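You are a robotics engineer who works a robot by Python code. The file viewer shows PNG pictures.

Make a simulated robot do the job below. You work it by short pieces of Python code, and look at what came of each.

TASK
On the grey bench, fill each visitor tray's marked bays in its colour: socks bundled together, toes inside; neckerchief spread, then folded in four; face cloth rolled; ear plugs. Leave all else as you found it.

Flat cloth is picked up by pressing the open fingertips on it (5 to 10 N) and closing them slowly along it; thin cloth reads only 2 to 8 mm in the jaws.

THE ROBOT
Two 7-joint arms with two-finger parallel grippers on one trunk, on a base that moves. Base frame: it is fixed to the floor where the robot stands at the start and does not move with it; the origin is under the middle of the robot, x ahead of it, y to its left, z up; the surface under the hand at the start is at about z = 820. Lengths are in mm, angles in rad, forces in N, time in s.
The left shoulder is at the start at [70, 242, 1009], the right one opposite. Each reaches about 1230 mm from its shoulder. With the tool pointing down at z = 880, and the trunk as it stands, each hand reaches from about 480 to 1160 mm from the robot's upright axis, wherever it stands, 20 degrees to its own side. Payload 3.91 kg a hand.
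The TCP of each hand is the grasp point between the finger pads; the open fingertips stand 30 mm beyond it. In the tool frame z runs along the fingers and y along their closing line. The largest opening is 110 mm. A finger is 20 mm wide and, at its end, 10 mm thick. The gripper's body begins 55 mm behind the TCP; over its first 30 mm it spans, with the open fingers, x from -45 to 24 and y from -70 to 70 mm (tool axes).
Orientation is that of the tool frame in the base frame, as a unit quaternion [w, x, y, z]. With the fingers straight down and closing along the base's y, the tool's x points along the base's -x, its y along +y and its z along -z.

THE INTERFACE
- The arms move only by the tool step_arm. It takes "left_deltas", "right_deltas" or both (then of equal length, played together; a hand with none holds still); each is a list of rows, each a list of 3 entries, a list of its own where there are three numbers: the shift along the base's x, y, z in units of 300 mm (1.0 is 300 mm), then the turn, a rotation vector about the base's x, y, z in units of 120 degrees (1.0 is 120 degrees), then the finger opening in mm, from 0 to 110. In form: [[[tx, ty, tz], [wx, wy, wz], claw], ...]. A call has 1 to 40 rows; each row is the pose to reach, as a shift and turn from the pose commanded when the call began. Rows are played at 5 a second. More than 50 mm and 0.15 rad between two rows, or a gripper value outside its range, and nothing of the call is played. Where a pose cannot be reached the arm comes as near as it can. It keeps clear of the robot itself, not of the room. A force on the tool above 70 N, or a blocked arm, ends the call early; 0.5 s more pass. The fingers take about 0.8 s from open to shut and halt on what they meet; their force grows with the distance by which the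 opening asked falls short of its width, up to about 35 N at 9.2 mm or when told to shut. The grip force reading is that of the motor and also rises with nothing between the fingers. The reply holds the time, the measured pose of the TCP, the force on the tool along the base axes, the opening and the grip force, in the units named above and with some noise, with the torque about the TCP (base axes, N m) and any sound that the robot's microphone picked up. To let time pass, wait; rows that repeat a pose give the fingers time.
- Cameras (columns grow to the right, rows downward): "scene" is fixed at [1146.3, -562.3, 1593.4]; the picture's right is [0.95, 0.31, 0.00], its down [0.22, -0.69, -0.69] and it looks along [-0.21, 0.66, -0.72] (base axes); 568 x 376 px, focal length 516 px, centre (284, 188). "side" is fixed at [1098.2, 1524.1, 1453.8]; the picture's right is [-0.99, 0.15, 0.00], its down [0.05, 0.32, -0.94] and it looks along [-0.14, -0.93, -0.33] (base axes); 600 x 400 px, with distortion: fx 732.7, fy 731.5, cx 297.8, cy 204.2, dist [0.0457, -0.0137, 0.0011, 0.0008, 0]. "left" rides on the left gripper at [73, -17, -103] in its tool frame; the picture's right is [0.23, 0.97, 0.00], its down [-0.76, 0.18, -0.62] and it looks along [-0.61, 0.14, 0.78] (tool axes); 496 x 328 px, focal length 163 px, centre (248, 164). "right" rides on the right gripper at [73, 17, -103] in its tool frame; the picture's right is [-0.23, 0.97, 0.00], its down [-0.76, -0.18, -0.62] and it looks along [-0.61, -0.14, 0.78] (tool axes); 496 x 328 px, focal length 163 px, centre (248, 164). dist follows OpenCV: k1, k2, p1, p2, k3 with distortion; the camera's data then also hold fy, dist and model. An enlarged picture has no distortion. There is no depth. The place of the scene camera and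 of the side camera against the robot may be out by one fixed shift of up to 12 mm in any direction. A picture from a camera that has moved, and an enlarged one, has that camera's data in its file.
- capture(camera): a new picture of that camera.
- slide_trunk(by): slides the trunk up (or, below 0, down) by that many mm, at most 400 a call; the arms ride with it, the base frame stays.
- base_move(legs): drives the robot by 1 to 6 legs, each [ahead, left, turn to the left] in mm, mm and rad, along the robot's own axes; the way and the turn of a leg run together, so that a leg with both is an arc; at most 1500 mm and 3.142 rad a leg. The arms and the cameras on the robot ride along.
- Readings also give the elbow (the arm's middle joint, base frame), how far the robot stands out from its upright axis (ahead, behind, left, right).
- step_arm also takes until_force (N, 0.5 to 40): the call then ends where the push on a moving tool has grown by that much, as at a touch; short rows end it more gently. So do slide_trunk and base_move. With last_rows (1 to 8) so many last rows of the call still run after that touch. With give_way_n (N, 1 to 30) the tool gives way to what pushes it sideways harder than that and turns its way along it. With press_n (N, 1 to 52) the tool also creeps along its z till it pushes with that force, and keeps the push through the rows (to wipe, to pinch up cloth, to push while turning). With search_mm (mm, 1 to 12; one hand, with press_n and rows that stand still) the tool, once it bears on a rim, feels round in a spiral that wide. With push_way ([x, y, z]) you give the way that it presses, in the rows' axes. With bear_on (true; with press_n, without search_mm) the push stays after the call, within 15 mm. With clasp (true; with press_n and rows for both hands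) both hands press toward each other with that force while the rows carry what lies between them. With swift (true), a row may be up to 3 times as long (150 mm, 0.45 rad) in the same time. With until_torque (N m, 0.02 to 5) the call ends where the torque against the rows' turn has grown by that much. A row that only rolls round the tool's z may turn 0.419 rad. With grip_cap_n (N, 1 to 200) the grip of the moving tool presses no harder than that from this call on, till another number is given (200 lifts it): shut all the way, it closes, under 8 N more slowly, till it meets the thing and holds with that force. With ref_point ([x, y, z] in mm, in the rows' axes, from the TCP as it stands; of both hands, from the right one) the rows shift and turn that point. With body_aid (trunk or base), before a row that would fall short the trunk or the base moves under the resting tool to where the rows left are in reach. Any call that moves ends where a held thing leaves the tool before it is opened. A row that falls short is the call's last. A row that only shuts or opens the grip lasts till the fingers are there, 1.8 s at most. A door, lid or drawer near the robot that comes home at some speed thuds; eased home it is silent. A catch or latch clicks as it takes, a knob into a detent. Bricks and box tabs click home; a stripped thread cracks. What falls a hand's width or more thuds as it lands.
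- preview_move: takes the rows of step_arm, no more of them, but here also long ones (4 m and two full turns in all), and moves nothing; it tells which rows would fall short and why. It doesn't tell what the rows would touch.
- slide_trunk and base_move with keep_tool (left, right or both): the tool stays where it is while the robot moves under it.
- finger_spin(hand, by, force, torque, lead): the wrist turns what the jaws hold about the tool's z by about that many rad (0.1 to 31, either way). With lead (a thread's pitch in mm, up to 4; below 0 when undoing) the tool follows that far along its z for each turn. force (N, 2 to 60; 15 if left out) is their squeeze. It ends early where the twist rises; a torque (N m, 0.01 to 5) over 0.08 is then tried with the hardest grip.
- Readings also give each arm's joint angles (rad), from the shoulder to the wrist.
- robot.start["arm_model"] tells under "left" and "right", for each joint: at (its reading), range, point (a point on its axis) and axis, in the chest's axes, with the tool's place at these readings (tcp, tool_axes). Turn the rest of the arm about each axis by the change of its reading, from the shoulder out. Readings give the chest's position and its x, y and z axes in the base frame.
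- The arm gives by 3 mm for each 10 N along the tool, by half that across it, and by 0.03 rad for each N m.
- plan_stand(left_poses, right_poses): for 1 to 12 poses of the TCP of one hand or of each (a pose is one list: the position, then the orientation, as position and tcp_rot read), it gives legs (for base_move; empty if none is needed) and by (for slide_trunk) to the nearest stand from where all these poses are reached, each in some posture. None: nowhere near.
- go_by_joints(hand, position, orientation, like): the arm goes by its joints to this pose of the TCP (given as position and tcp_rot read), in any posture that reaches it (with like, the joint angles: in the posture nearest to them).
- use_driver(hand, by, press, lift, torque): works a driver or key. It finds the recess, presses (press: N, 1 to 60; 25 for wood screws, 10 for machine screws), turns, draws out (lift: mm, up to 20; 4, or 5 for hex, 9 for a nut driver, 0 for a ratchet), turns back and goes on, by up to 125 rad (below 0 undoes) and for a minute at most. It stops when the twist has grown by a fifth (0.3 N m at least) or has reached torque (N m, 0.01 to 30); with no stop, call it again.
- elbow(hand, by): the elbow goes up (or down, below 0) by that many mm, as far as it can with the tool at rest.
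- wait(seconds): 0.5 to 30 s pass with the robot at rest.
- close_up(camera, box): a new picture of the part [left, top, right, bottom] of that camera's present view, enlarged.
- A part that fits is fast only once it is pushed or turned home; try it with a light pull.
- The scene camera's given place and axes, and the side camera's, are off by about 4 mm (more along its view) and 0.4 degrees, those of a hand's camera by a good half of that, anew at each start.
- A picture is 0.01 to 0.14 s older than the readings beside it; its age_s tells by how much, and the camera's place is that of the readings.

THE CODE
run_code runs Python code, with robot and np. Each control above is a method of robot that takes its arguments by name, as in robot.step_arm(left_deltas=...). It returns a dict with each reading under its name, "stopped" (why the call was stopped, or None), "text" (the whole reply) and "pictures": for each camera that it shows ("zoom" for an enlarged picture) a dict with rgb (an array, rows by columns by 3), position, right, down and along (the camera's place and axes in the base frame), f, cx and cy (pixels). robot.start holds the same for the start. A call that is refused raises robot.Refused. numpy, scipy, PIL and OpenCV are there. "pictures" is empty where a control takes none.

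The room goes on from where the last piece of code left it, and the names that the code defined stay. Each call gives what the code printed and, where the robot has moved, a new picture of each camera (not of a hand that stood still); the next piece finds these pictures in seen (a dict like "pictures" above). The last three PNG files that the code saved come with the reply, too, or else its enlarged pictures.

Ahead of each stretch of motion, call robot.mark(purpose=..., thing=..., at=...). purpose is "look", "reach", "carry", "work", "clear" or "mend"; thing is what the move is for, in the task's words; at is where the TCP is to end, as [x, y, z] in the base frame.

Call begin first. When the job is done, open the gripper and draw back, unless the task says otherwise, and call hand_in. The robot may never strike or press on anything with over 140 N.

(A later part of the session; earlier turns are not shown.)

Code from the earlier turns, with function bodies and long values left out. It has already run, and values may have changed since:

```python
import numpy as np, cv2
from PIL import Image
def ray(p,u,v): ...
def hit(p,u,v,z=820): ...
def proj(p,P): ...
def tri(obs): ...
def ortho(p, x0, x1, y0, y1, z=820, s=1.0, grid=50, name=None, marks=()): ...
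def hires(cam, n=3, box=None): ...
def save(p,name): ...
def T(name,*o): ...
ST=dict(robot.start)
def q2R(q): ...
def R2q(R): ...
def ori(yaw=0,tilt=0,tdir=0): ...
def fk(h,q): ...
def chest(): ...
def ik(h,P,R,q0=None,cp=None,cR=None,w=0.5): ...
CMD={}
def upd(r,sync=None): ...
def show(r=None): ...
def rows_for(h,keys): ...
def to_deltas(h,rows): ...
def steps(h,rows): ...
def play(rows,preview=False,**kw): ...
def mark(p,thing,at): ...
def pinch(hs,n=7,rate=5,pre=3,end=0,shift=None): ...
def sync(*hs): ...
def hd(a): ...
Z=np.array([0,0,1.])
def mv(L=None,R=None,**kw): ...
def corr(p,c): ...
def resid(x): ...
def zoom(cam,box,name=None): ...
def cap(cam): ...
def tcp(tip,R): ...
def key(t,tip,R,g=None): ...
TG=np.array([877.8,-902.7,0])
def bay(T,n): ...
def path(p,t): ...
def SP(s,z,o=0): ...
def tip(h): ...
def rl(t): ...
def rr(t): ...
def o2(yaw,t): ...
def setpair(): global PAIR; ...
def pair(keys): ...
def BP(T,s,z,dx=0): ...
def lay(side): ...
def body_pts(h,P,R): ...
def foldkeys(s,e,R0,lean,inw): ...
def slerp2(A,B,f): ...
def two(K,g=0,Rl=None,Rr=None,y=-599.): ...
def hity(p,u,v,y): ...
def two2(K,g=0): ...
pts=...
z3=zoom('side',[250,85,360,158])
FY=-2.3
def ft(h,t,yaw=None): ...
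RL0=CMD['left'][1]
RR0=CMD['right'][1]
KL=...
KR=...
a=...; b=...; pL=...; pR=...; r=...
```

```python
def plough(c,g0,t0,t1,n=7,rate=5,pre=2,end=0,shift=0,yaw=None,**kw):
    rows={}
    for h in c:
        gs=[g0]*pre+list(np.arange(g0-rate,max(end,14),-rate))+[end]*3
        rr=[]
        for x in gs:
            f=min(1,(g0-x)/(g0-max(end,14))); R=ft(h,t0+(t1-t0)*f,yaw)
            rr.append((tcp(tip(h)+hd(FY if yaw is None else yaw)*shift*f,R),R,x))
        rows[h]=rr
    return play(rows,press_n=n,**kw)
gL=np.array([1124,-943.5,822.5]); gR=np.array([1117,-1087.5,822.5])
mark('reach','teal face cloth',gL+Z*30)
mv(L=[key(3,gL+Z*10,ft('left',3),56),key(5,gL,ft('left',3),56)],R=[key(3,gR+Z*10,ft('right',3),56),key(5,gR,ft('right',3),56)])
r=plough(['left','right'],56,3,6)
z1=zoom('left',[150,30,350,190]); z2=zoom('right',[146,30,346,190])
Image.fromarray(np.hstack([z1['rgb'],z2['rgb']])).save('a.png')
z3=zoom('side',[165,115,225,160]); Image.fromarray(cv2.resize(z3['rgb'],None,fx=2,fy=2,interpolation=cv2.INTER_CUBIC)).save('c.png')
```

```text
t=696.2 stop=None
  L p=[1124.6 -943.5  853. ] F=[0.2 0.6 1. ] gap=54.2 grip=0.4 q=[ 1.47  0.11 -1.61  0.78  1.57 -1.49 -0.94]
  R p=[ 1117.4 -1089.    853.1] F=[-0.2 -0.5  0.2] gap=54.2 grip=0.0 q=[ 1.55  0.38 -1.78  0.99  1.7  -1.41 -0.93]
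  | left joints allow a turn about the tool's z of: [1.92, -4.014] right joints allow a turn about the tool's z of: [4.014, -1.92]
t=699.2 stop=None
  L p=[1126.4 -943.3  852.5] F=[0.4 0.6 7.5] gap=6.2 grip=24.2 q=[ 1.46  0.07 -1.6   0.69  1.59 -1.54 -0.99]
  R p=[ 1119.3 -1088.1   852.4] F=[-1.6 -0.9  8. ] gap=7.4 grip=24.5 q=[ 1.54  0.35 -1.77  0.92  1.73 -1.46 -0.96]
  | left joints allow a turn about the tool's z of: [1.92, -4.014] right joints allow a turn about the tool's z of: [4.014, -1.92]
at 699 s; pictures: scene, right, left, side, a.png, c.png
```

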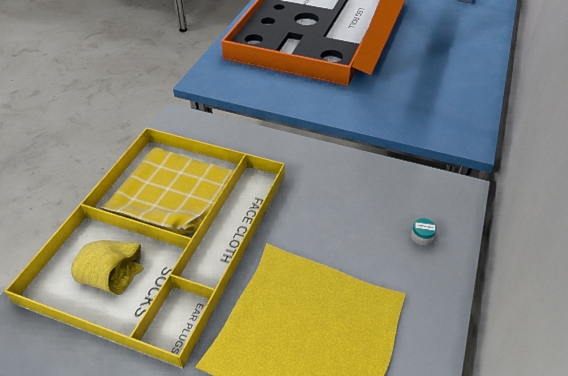

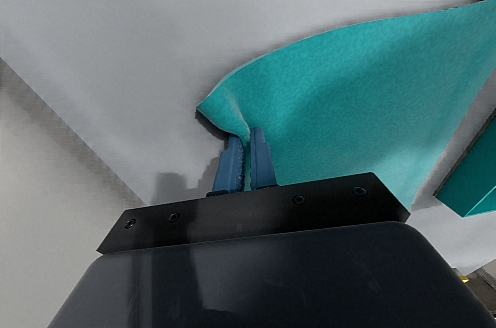

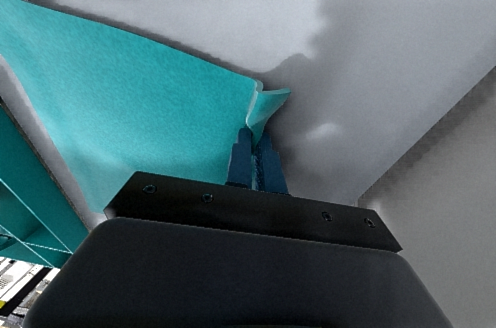

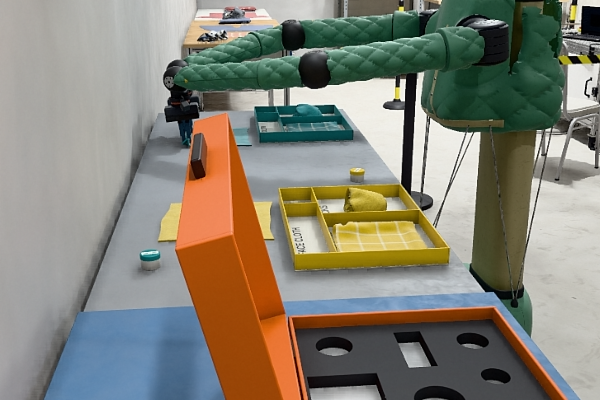

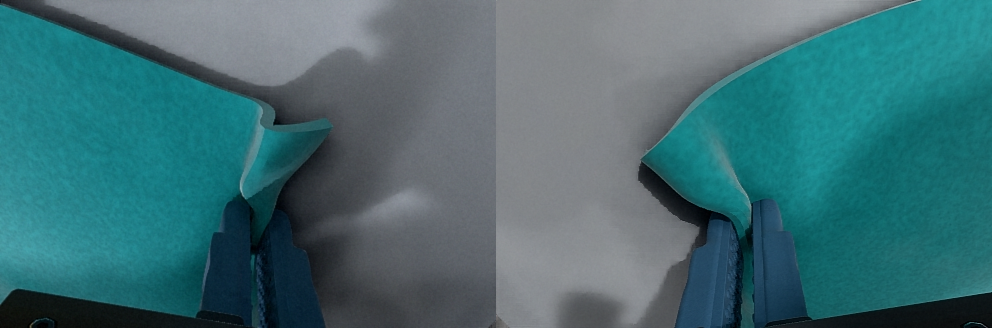

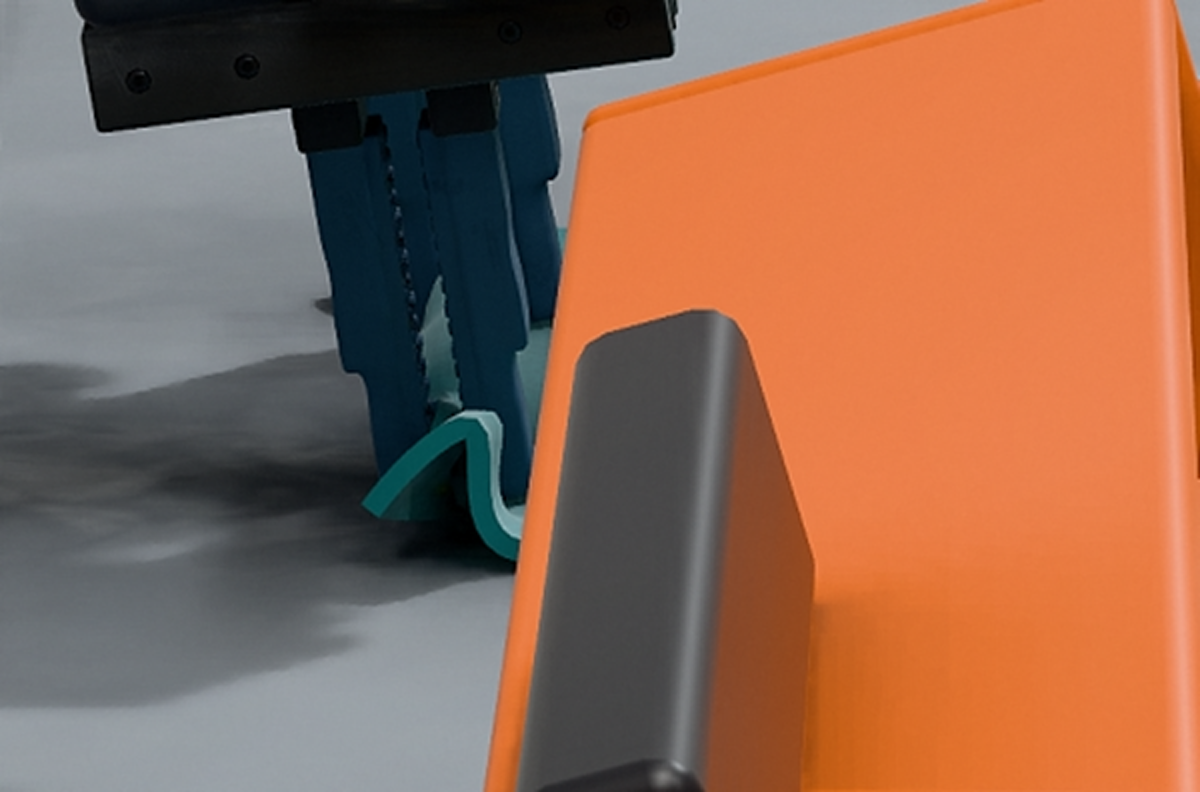

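```python
sync()
def duo(K,w=144):
    """K: (row, x, y, z of the fingertips' middle, tilt, gap[, yaw])"""
    L=[];R=[]
    for k in K:
        t,x,y,z,tl,g=k[:6]; a=k[6] if len(k)>6 else FY
        c=np.array([x,y,z],float); d=hd(90+a)*w/2
        L.append(key(t,c+d,ft('left',tl,a),g)); R.append(key(t,c-d,ft('right',tl,a),g))
    return L,R
print(tip('left'),tip('right'))
YW=-680
KL,KR=duo([(2,1116,-1015,836,5,0,-2.7),(5,1085,-1008,900,2,0,-2.7),(10,1020,-970,1015,0,0,-2),(15,975,-860,1068,0,0,-1),(21,955,-715,1066,0,0,0),(24,945,-684,1050,0,0,0),(27,920,YW,1025,0,0,0),(33,830,YW,948,3,0,0),(38,755,YW,882,10,0,0),(42,712,YW,850,18,0,0),(45,692,YW,838,22,0,0)],w=144.5)
r=mv(L=KL,R=KR,preview=True)
if 'every row' in r['text']:
    mark('carry','teal face cloth',[700,YW,865])
    r=mv(L=KL,R=KR)
    z1=zoom('left',[130,20,370,190]); z2=zoom('right',[126,20,366,190])
    Image.fromarray(np.hstack([z1['rgb'],z2['rgb']])).save('a.png')
    z3=zoom('side',[245,125,345,190]); Image.fromarray(cv2.resize(z3['rgb'],None,fx=2,fy=2,interpolation=cv2.INTER_CUBIC)).save('c.png')
```

```text
[1123.27 -943.17  822.66] [ 1116.17 -1087.97   822.56]
left rows 45 max step 30.1 0.038
right rows 45 max step 29.9 0.038
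every row is in reach
t=709.8 stop=None
  L p=[ 703.2 -609.1  863.2] F=[0.5 0.1 0.3] gap=4.3 grip=35.2 q=[ 1.45  1.08 -1.66  2.04  1.73 -1.63 -0.62]
  R p=[ 703.1 -752.8  861.5] F=[-0.1  0.2 -0.5] gap=4.3 grip=34.8 q=[ 1.54  0.2  -1.77  1.73  1.88 -1.4  -0.1 ]
  | left joints allow a turn about the tool's z of: [2.269, -3.665] right joints allow a turn about the tool's z of: [3.665, -2.793]
at 710 s; pictures: scene, right, left, side, a.png, c.png
```

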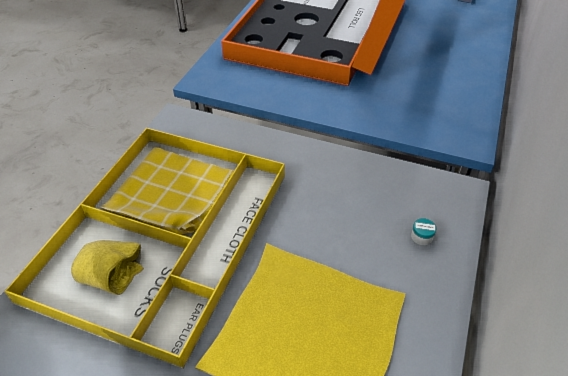

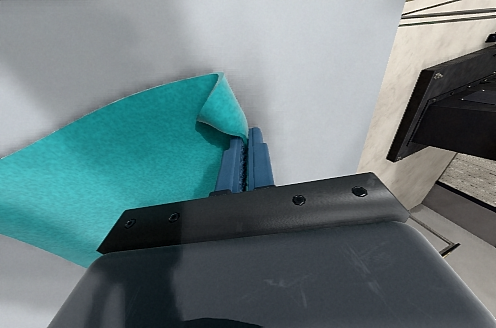

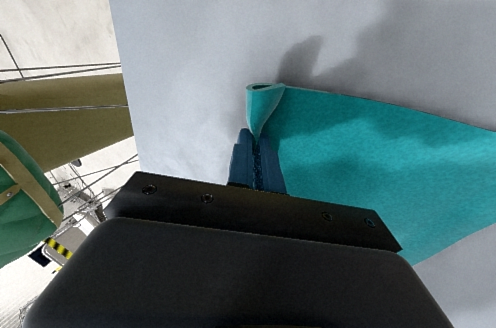

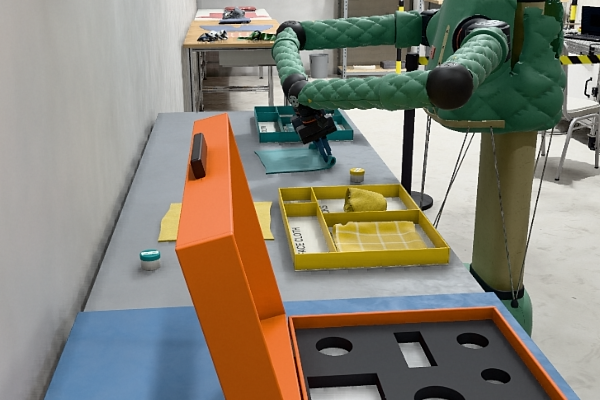

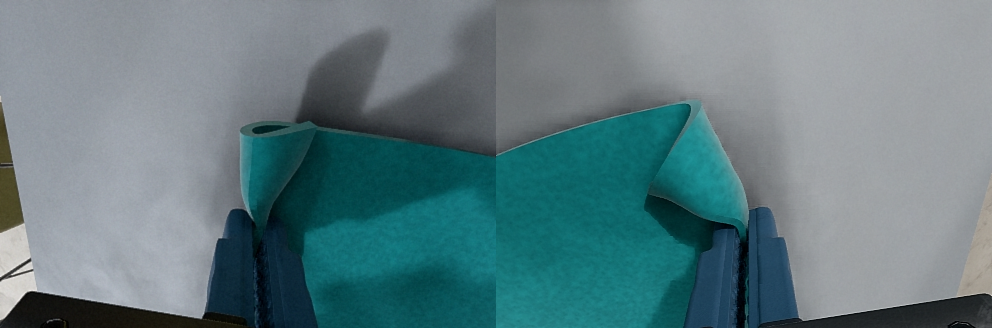

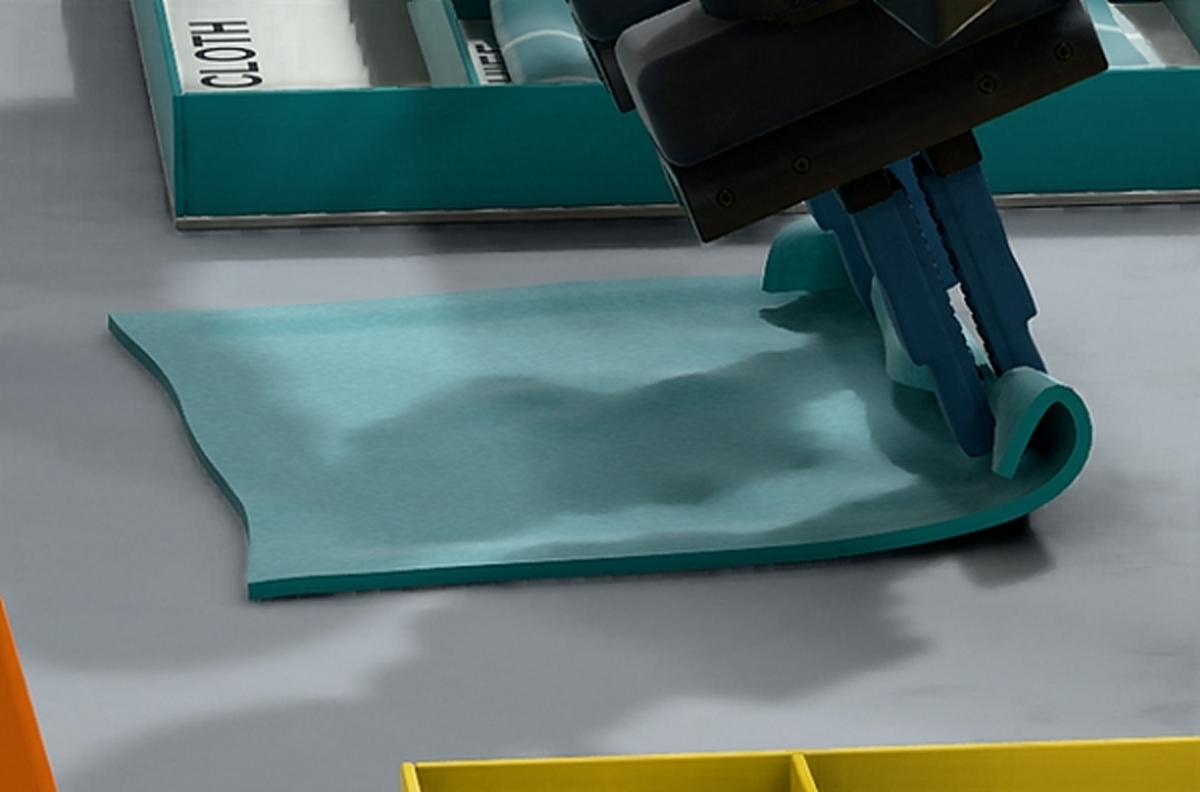

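```python
FY=0
def look(box=(245,125,345,190)):
    global pL,pR,z3
    z1=zoom('left',[130,20,370,190]); z2=zoom('right',[126,20,366,190])
    Image.fromarray(np.hstack([z1['rgb'],z2['rgb']])).save('a.png')
    z3=zoom('side',list(box)); im=cv2.resize(z3['rgb'],None,fx=2,fy=2,interpolation=cv2.INTER_CUBIC)
    for x in range(660,961,20):
        for z in(820,860):
            u,v=proj(z3,np.array([x,YW+130,z]))*2
            cv2.circle(im,(int(u),int(v)),2,(255,0,0),-1)
            if z==820 and x%40==20: cv2.putText(im,str(x),(int(u)-16,int(v)+22),0,0.5,(255,0,255),1,cv2.LINE_AA)
    Image.fromarray(im).save('c.png')
KL,KR=duo([(4,700,YW,845,36,0),(8,720,YW,848,50,0),(11,738,YW,842,55,0)],w=144.5)
r=mv(L=KL,R=KR,preview=True)
if 'every row' in r['text']:
    mark('work','teal face cloth roll',KL[-1][1])
    r=mv(L=KL,R=KR); look()
```

```text
left rows 11 max step 8.8 0.08
right rows 11 max step 8.8 0.08
every row is in reach
t=712.5 stop=None
  L p=[ 762.5 -608.9  856.1] F=[ 0.5 -0.5  0.5] gap=4.3 grip=34.8 q=[ 1.54  0.85 -1.89  1.64  2.19 -1.92 -0.77]
  R p=[ 762.7 -753.1  855.4] F=[-0.5  0.6 -0.8] gap=4.3 grip=35.2 q=[ 1.38  0.13 -1.68  1.32  2.31 -1.75 -0.35]
  | left joints allow a turn about the tool's z of: [2.269, -4.014] right joints allow a turn about the tool's z of: [3.665, -2.793]
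at 713 s; pictures: scene, right, left, side, a.png, c.png
```

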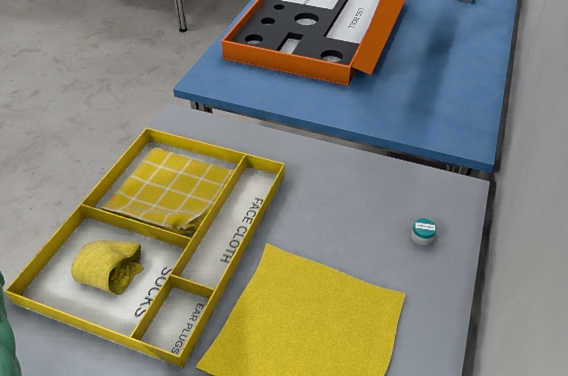

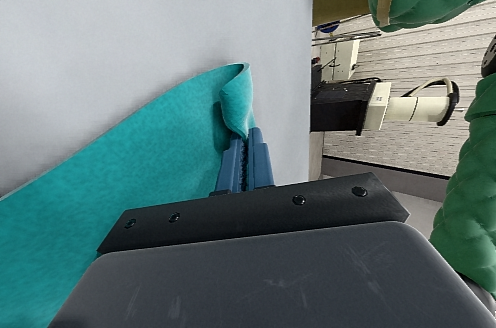

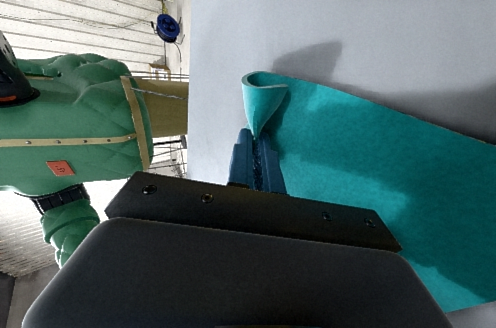

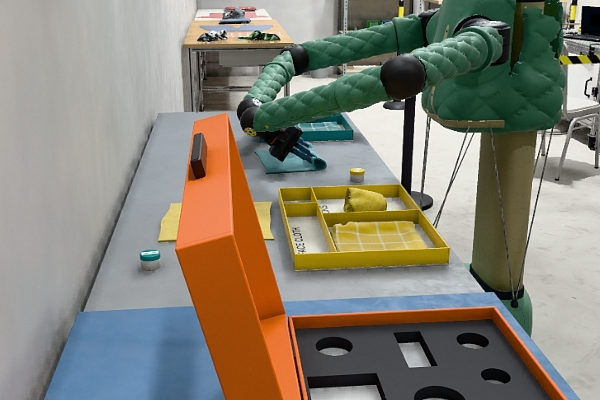

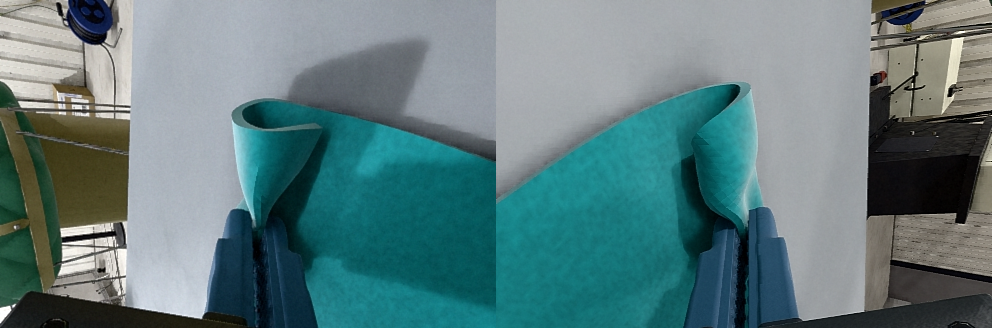

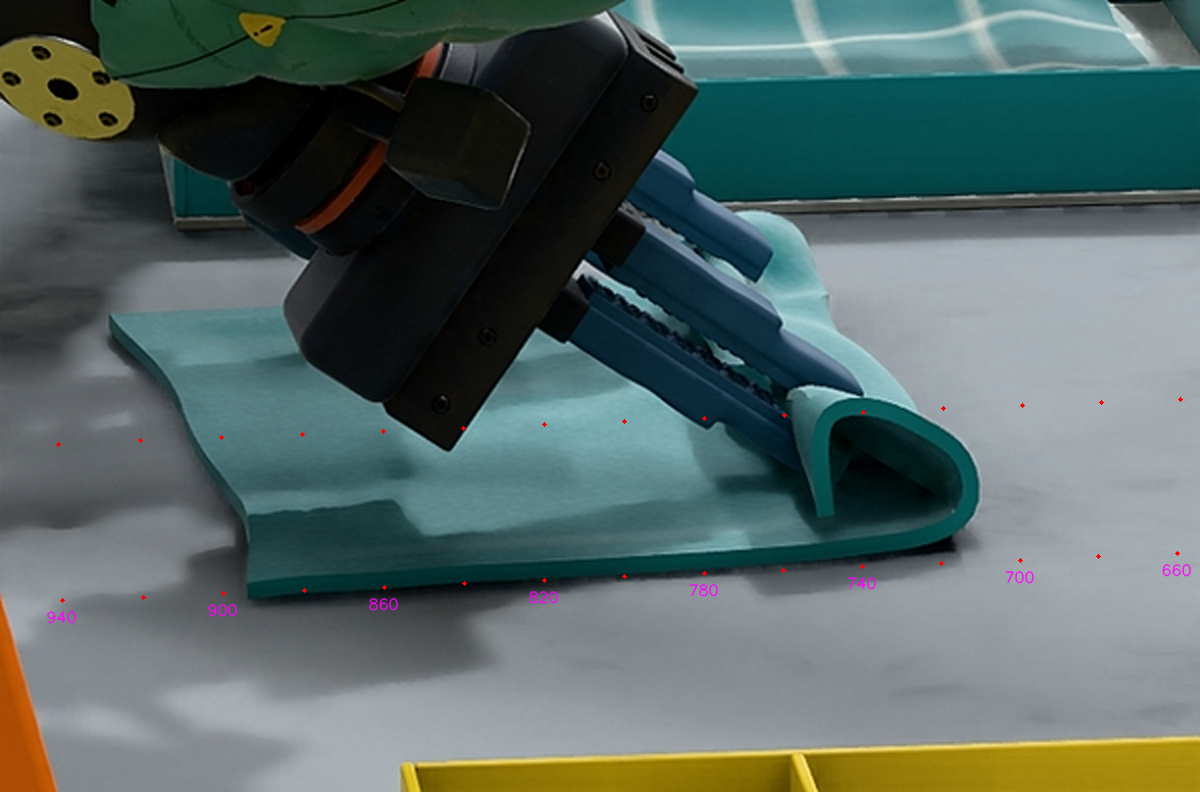

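```python
KL,KR=duo([(2,735,YW,847,55,16),(3,737,YW,849,55,18),(6,768,YW,870,52,22),(10,765,YW,886,25,50),(13,745,YW,888,3,62)],w=144.5)
mark('clear','teal face cloth roll',KL[-1][1])
r=mv(L=KL,R=KR); look()
```

```text
t=716.6 stop=None
  L p=[ 745.7 -608.6  914.5] F=[0.4 1.  0.2] gap=62.4 grip=0.1 q=[ 1.74  1.1  -1.89  2.1   1.59 -1.4  -0.58]
  R p=[ 745.7 -752.4  914.7] F=[-0.2 -0.5 -0.3] gap=62.2 grip=0.1 q=[ 1.68  0.2  -1.79  1.79  1.68 -1.35 -0.01]
  | left joints allow a turn about the tool's z of: [2.269, -3.491] right joints allow a turn about the tool's z of: [3.665, -2.967]
at 717 s; pictures: scene, right, left, side, a.png, c.png
```

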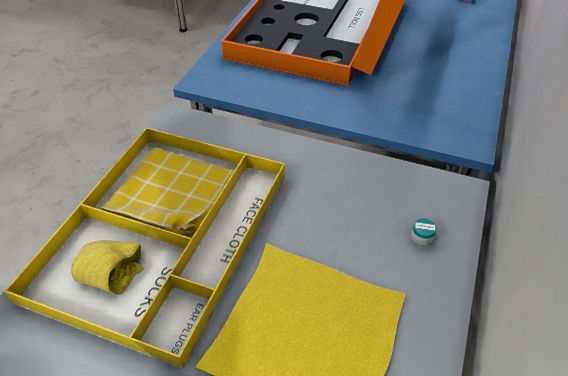

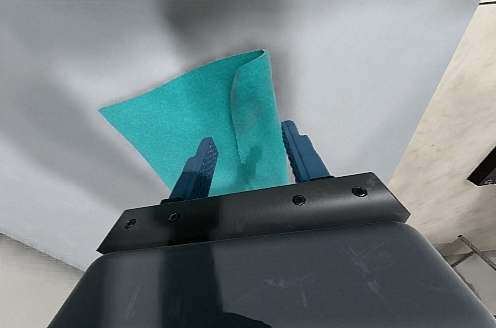

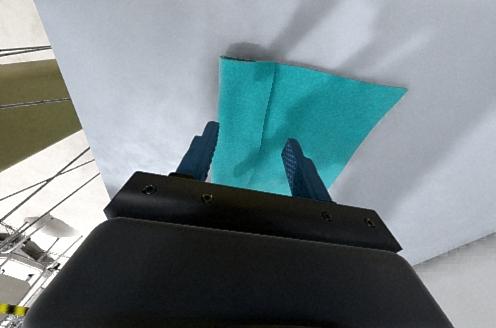

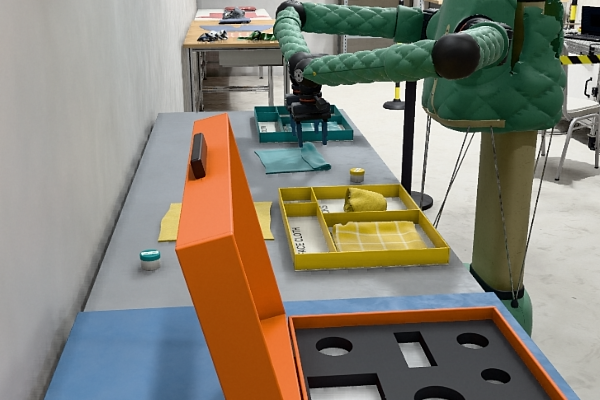

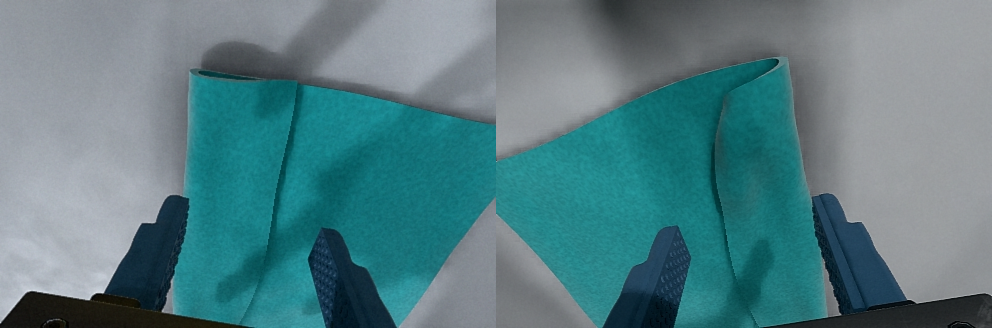

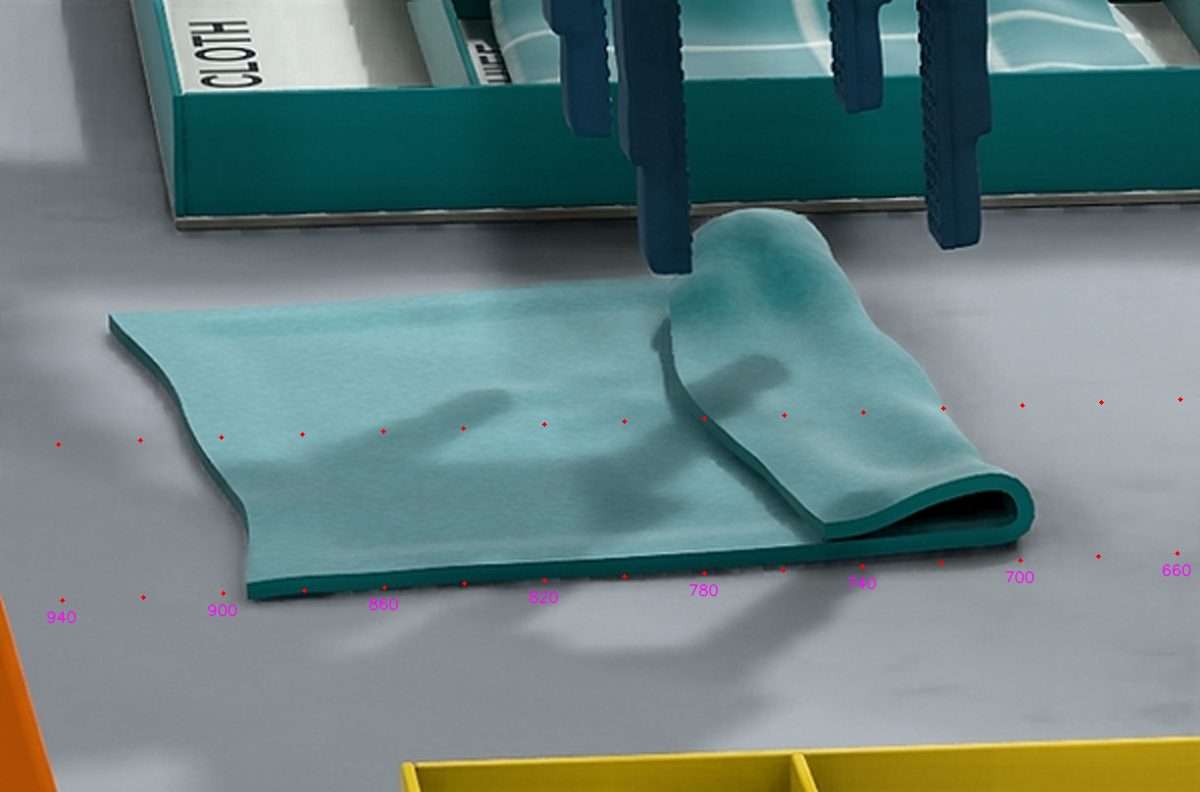

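```python
def top(x0=670,x1=930,z=830,s=2.6):
    global pL,pR
    pL=hires('left',3); pR=hires('right',3)
    a=ortho(pL,x0,x1,YW-60,YW+160,z=z,s=s,grid=20,marks=[tip('left')]); b=ortho(pR,x0,x1,YW-160,YW+60,z=z,s=s,grid=20,marks=[tip('right')])
    Image.fromarray(np.hstack([a,b])).save('b.png')
top()
print(pL['position'],pR['position'])
z3=zoom('side',[295,138,337,174]); Image.fromarray(cv2.resize(z3['rgb'],None,fx=2,fy=2,interpolation=cv2.INTER_CUBIC)).save('c.png')
```

```text
[ 730.29 -532.53 1021.88] [ 733.76 -826.05 1020.71]
at 717 s; pictures: b.png, c.png
```

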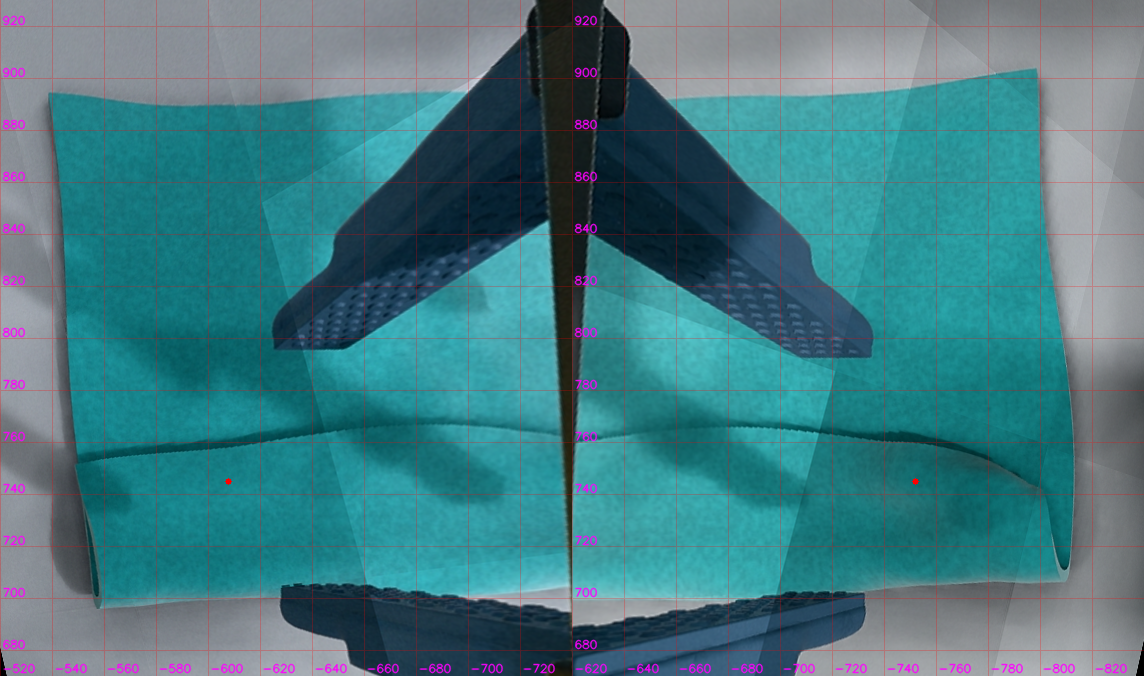

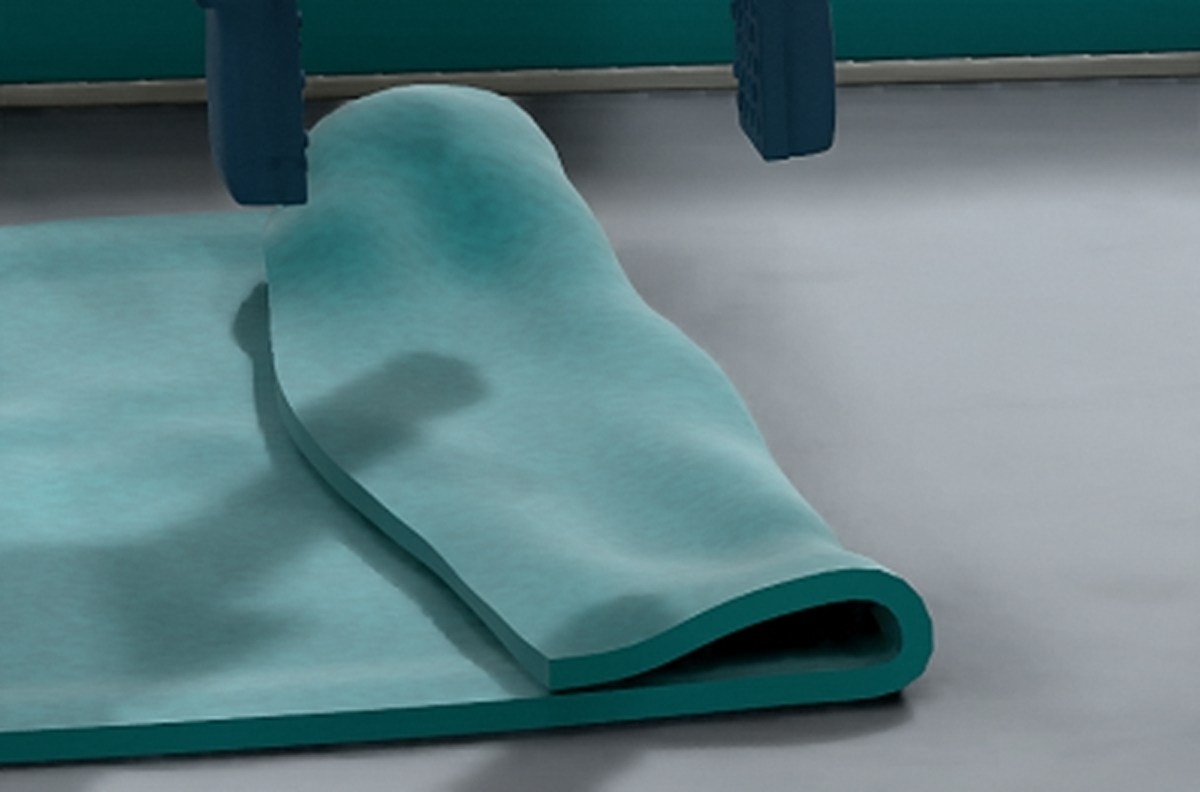

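```python
FY=2.0
xr=702.5
KL,KR=duo([(3,730,YW,868,-6,50),(6,719,YW,840,-12,42),(8,718.5,YW,828,-12,42),(9,718.5,YW,827,-12,42),(16,711,YW,830,-12,13),(17,710.5,YW,830.5,-12,0),(19,710.5,YW,830.5,-12,0)],w=144.5)
mark('reach','teal face cloth roll',KL[-1][1])
r=mv(L=KL,R=KR); look((275,130,350,180))
```

```text
t=726.4 stop=None
  L p=[ 700.8 -609.2  857. ] F=[0.4 0.4 0.4] gap=7.7 grip=33.2 q=[ 1.67  1.19 -1.96  2.28  1.2  -1.23 -0.37]
  R p=[ 706.  -752.8  856.5] F=[-0.4 -0.1  1.2] gap=6.5 grip=8.0 q=[ 1.68  0.17 -1.91  1.94  1.34 -1.28  0.23]
  | left joints allow a turn about the tool's z of: [2.618, -3.316] right joints allow a turn about the tool's z of: [3.142, -3.142]
at 726 s; pictures: scene, right, left, side, a.png, c.png
```

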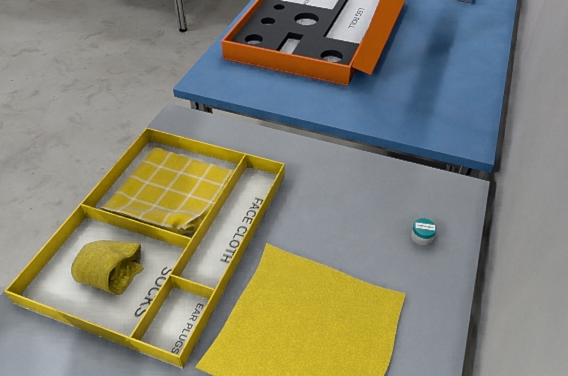

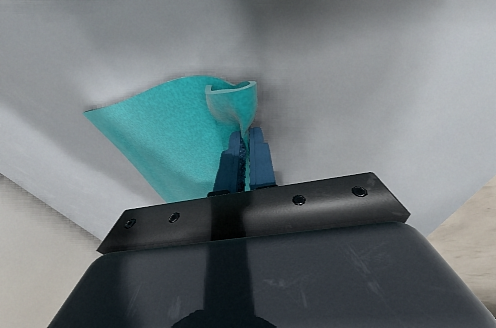

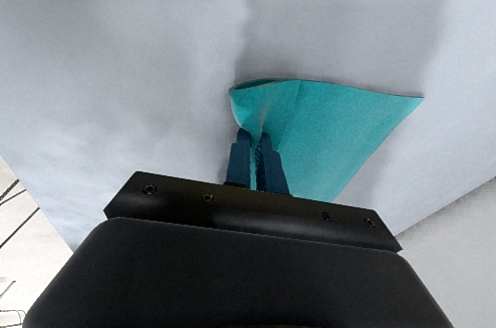

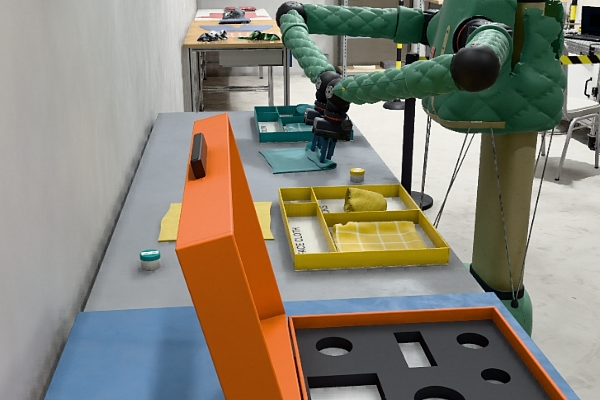

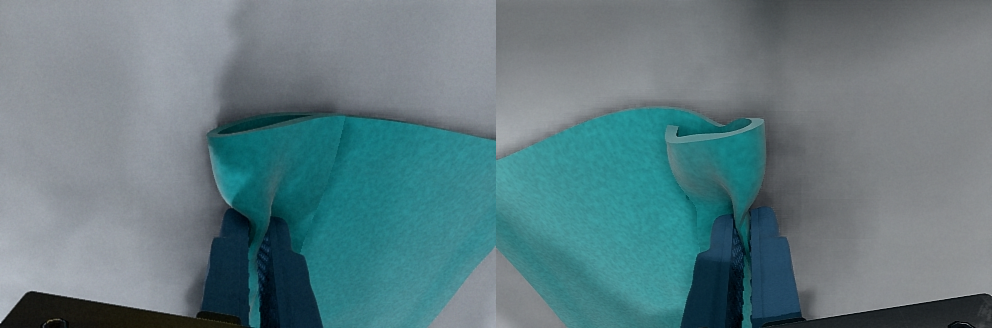

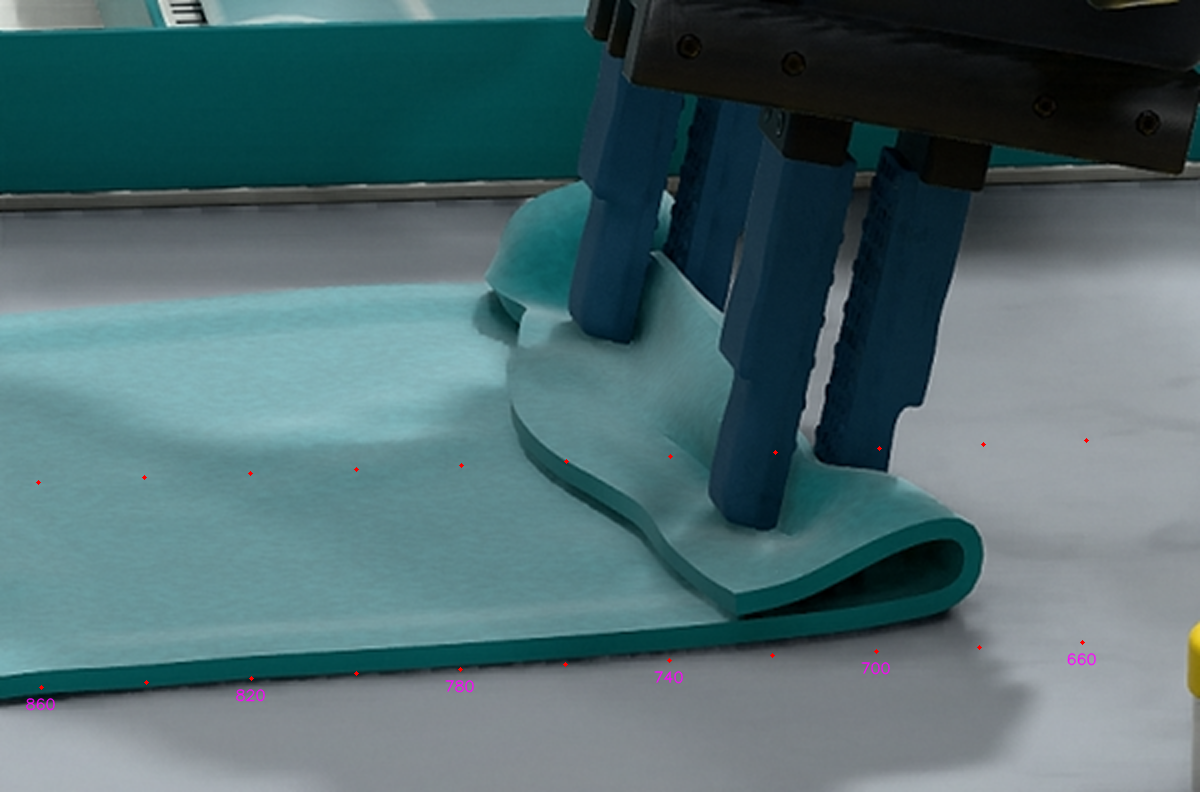

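```python
KL,KR=duo([(3,712,YW,850,-2,0),(7,722,YW,872,20,0),(11,742,YW,868,44,0),(13,750,YW,856,52,0)],w=144.5)
mark('work','teal face cloth roll',KL[-1][1])
r=mv(L=KL,R=KR); look((265,125,345,178))
```

```text
t=729.5 stop=None
  L p=[ 770.  -607.8  871.9] F=[0.6 0.2 0.4] gap=7.2 grip=30.5 q=[ 1.61  0.85 -1.96  1.65  2.21 -1.86 -0.77]
  R p=[ 776.  -751.5  870.6] F=[-0.4 -0.3 -0.5] gap=4.6 grip=35.3 q=[ 1.43  0.12 -1.7   1.31  2.3  -1.75 -0.39]
  | left joints allow a turn about the tool's z of: [2.269, -4.014] right joints allow a turn about the tool's z of: [3.665, -2.618]
at 730 s; pictures: scene, right, left, side, a.png, c.png
```

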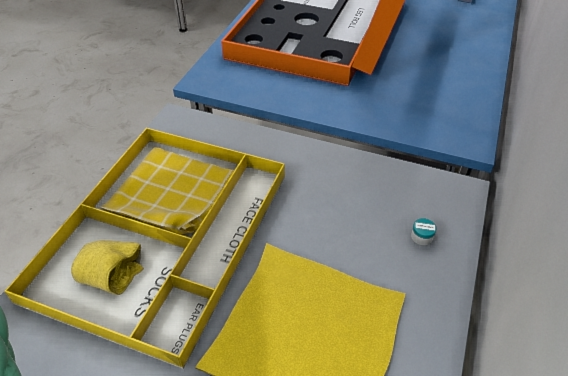

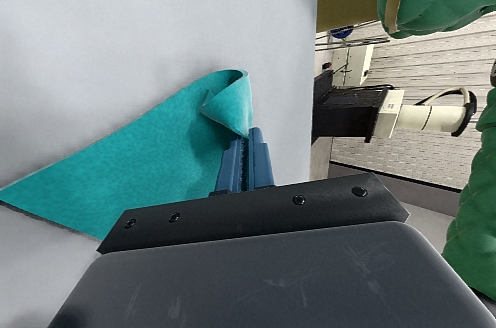

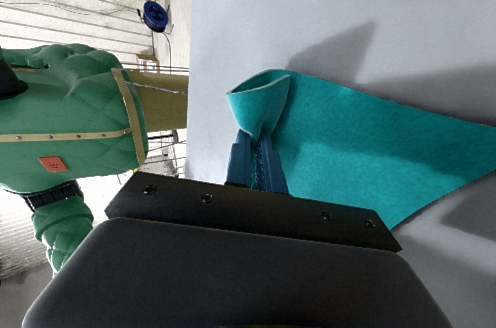

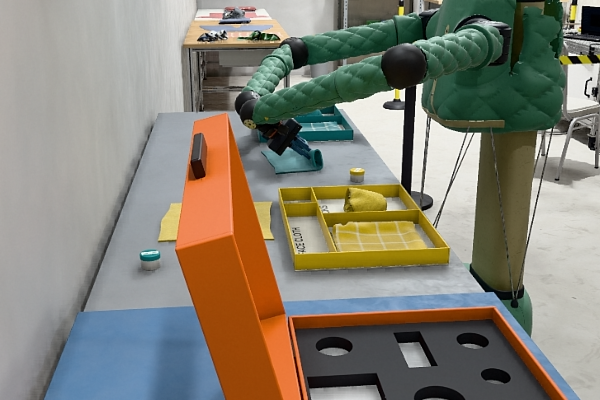

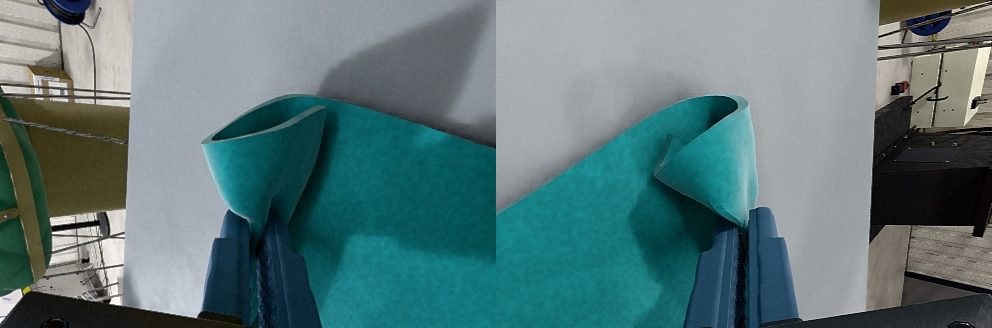

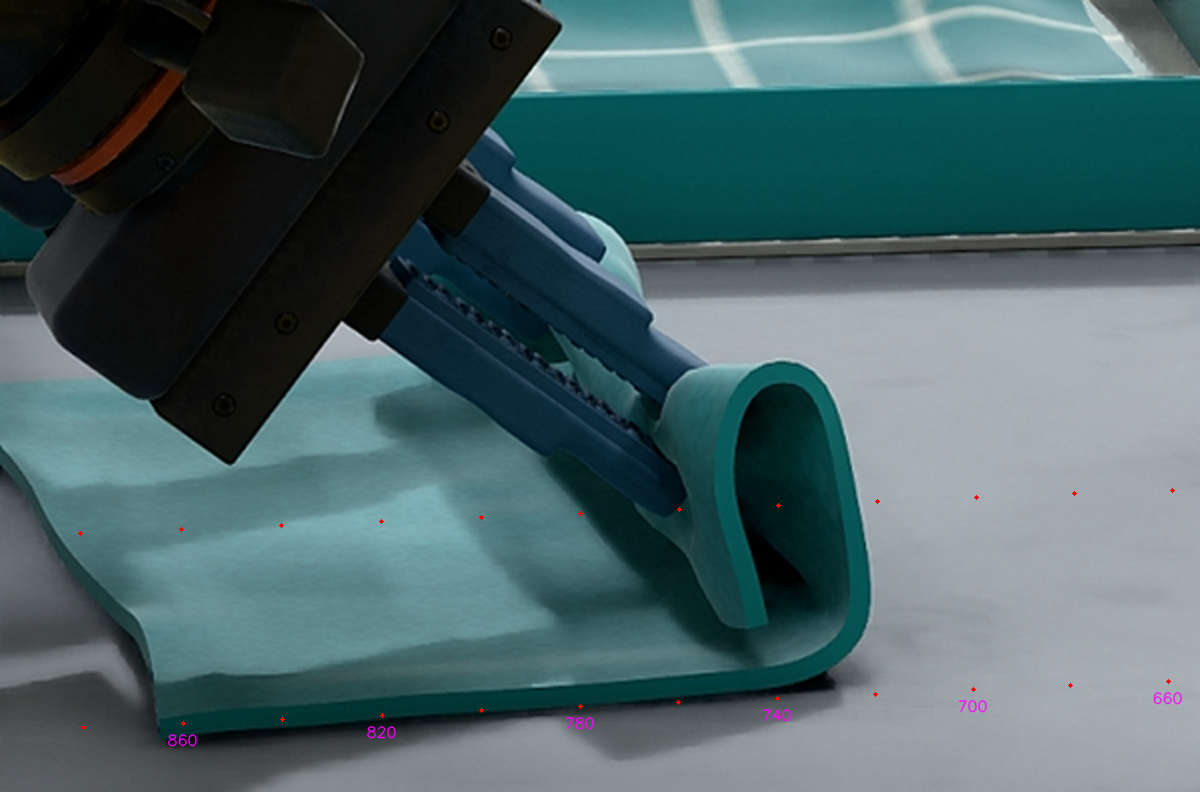

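```python
KL,KR=duo([(3,755,YW,846,54,0),(6,768,YW,839,55,0)],w=144.5)
r=mv(L=KL,R=KR); look((265,125,345,178))
```

```text
t=731.2 stop=None
  L p=[ 788.9 -608.1  853.4] F=[-0.1  0.4  1. ] gap=7.2 grip=30.1 q=[ 1.57  0.81 -1.95  1.56  2.23 -1.9  -0.81]
  R p=[ 795.1 -751.9  852. ] F=[-0.6 -0.3 -0.2] gap=4.6 grip=35.1 q=[ 1.4   0.09 -1.7   1.21  2.31 -1.81 -0.44]
  | left joints allow a turn about the tool's z of: [2.269, -4.014] right joints allow a turn about the tool's z of: [3.665, -2.618]
at 731 s; pictures: scene, right, left, side, a.png, c.png
```

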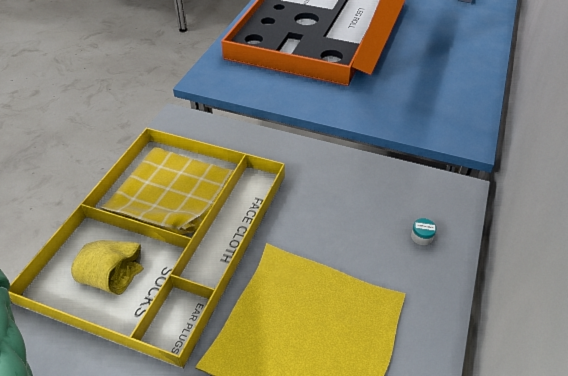

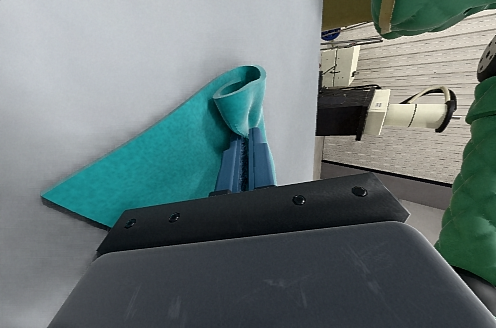

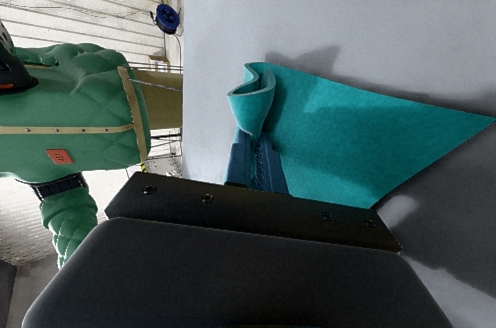

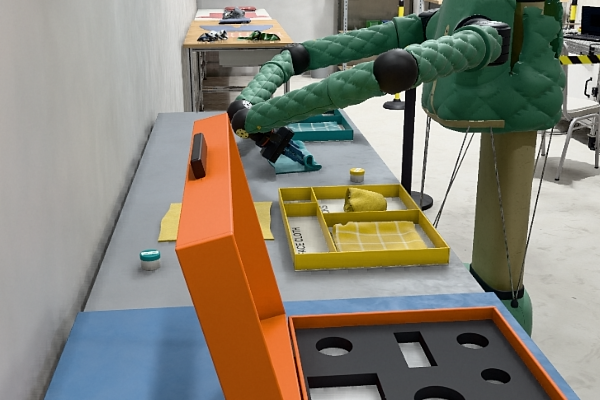

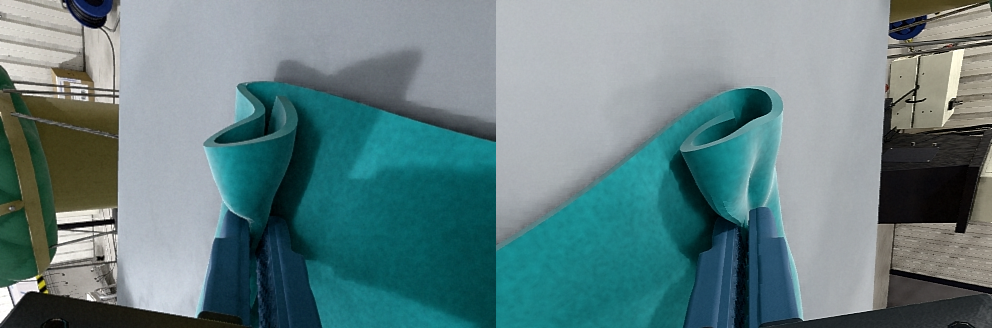

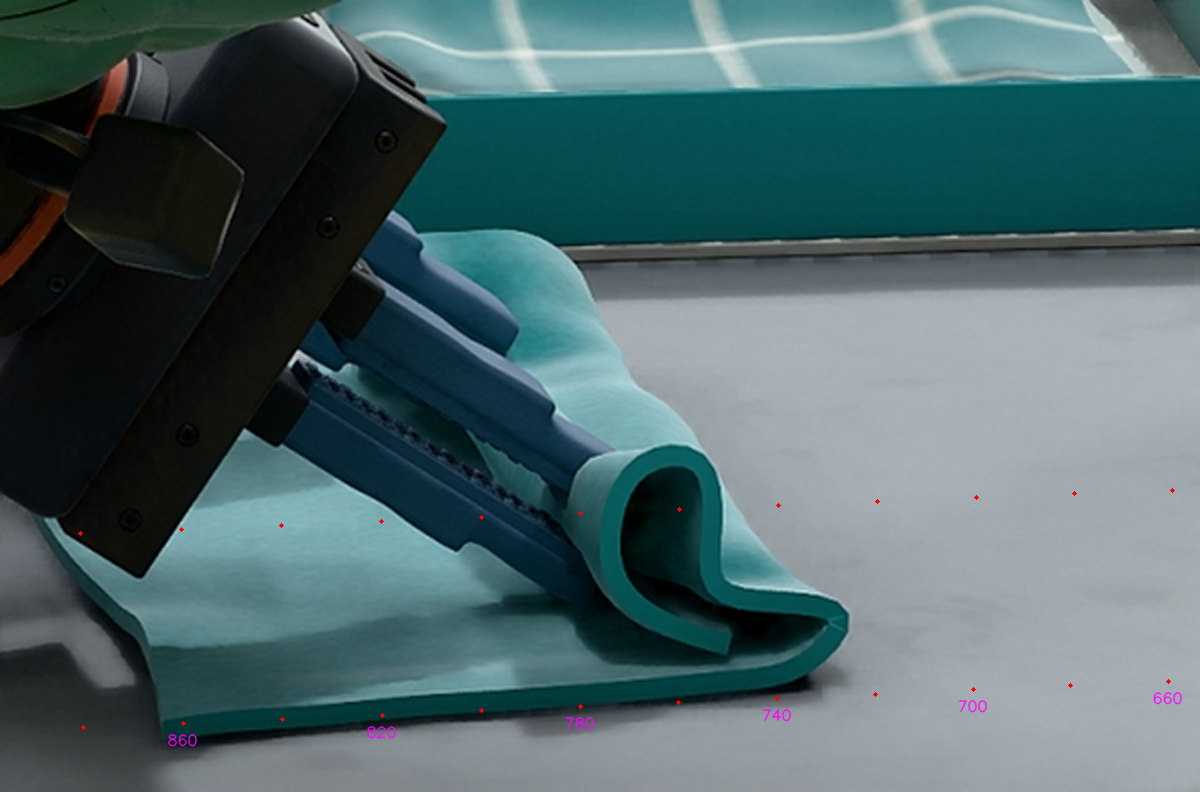

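```python
KL,KR=duo([(2,766,YW,843,55,18),(3,766,YW,845,55,22),(6,800,YW,860,53,24),(9,800,YW,882,32,50),(13,765,YW,890,0,76)],w=144.5)
mark('clear','teal face cloth roll',KL[-1][1])
r=mv(L=KL,R=KR); look((265,125,345,178)); top()
```

```text
t=735.6 stop=None
  L p=[ 761.2 -608.6  916.8] F=[ 0.3  0.7 -0.1] gap=76.1 grip=0.0 q=[ 1.74  1.09 -1.9   2.09  1.55 -1.37 -0.55]
  R p=[ 767.  -752.9  916.2] F=[-0.1 -0.4 -0.1] gap=75.6 grip=0.0 q=[ 1.69  0.2  -1.82  1.76  1.64 -1.33 -0.06]
  | left joints allow a turn about the tool's z of: [2.443, -3.491] right joints allow a turn about the tool's z of: [3.142, -2.793]
at 736 s; pictures: scene, right, left, side, a.png, c.png, b.png
```

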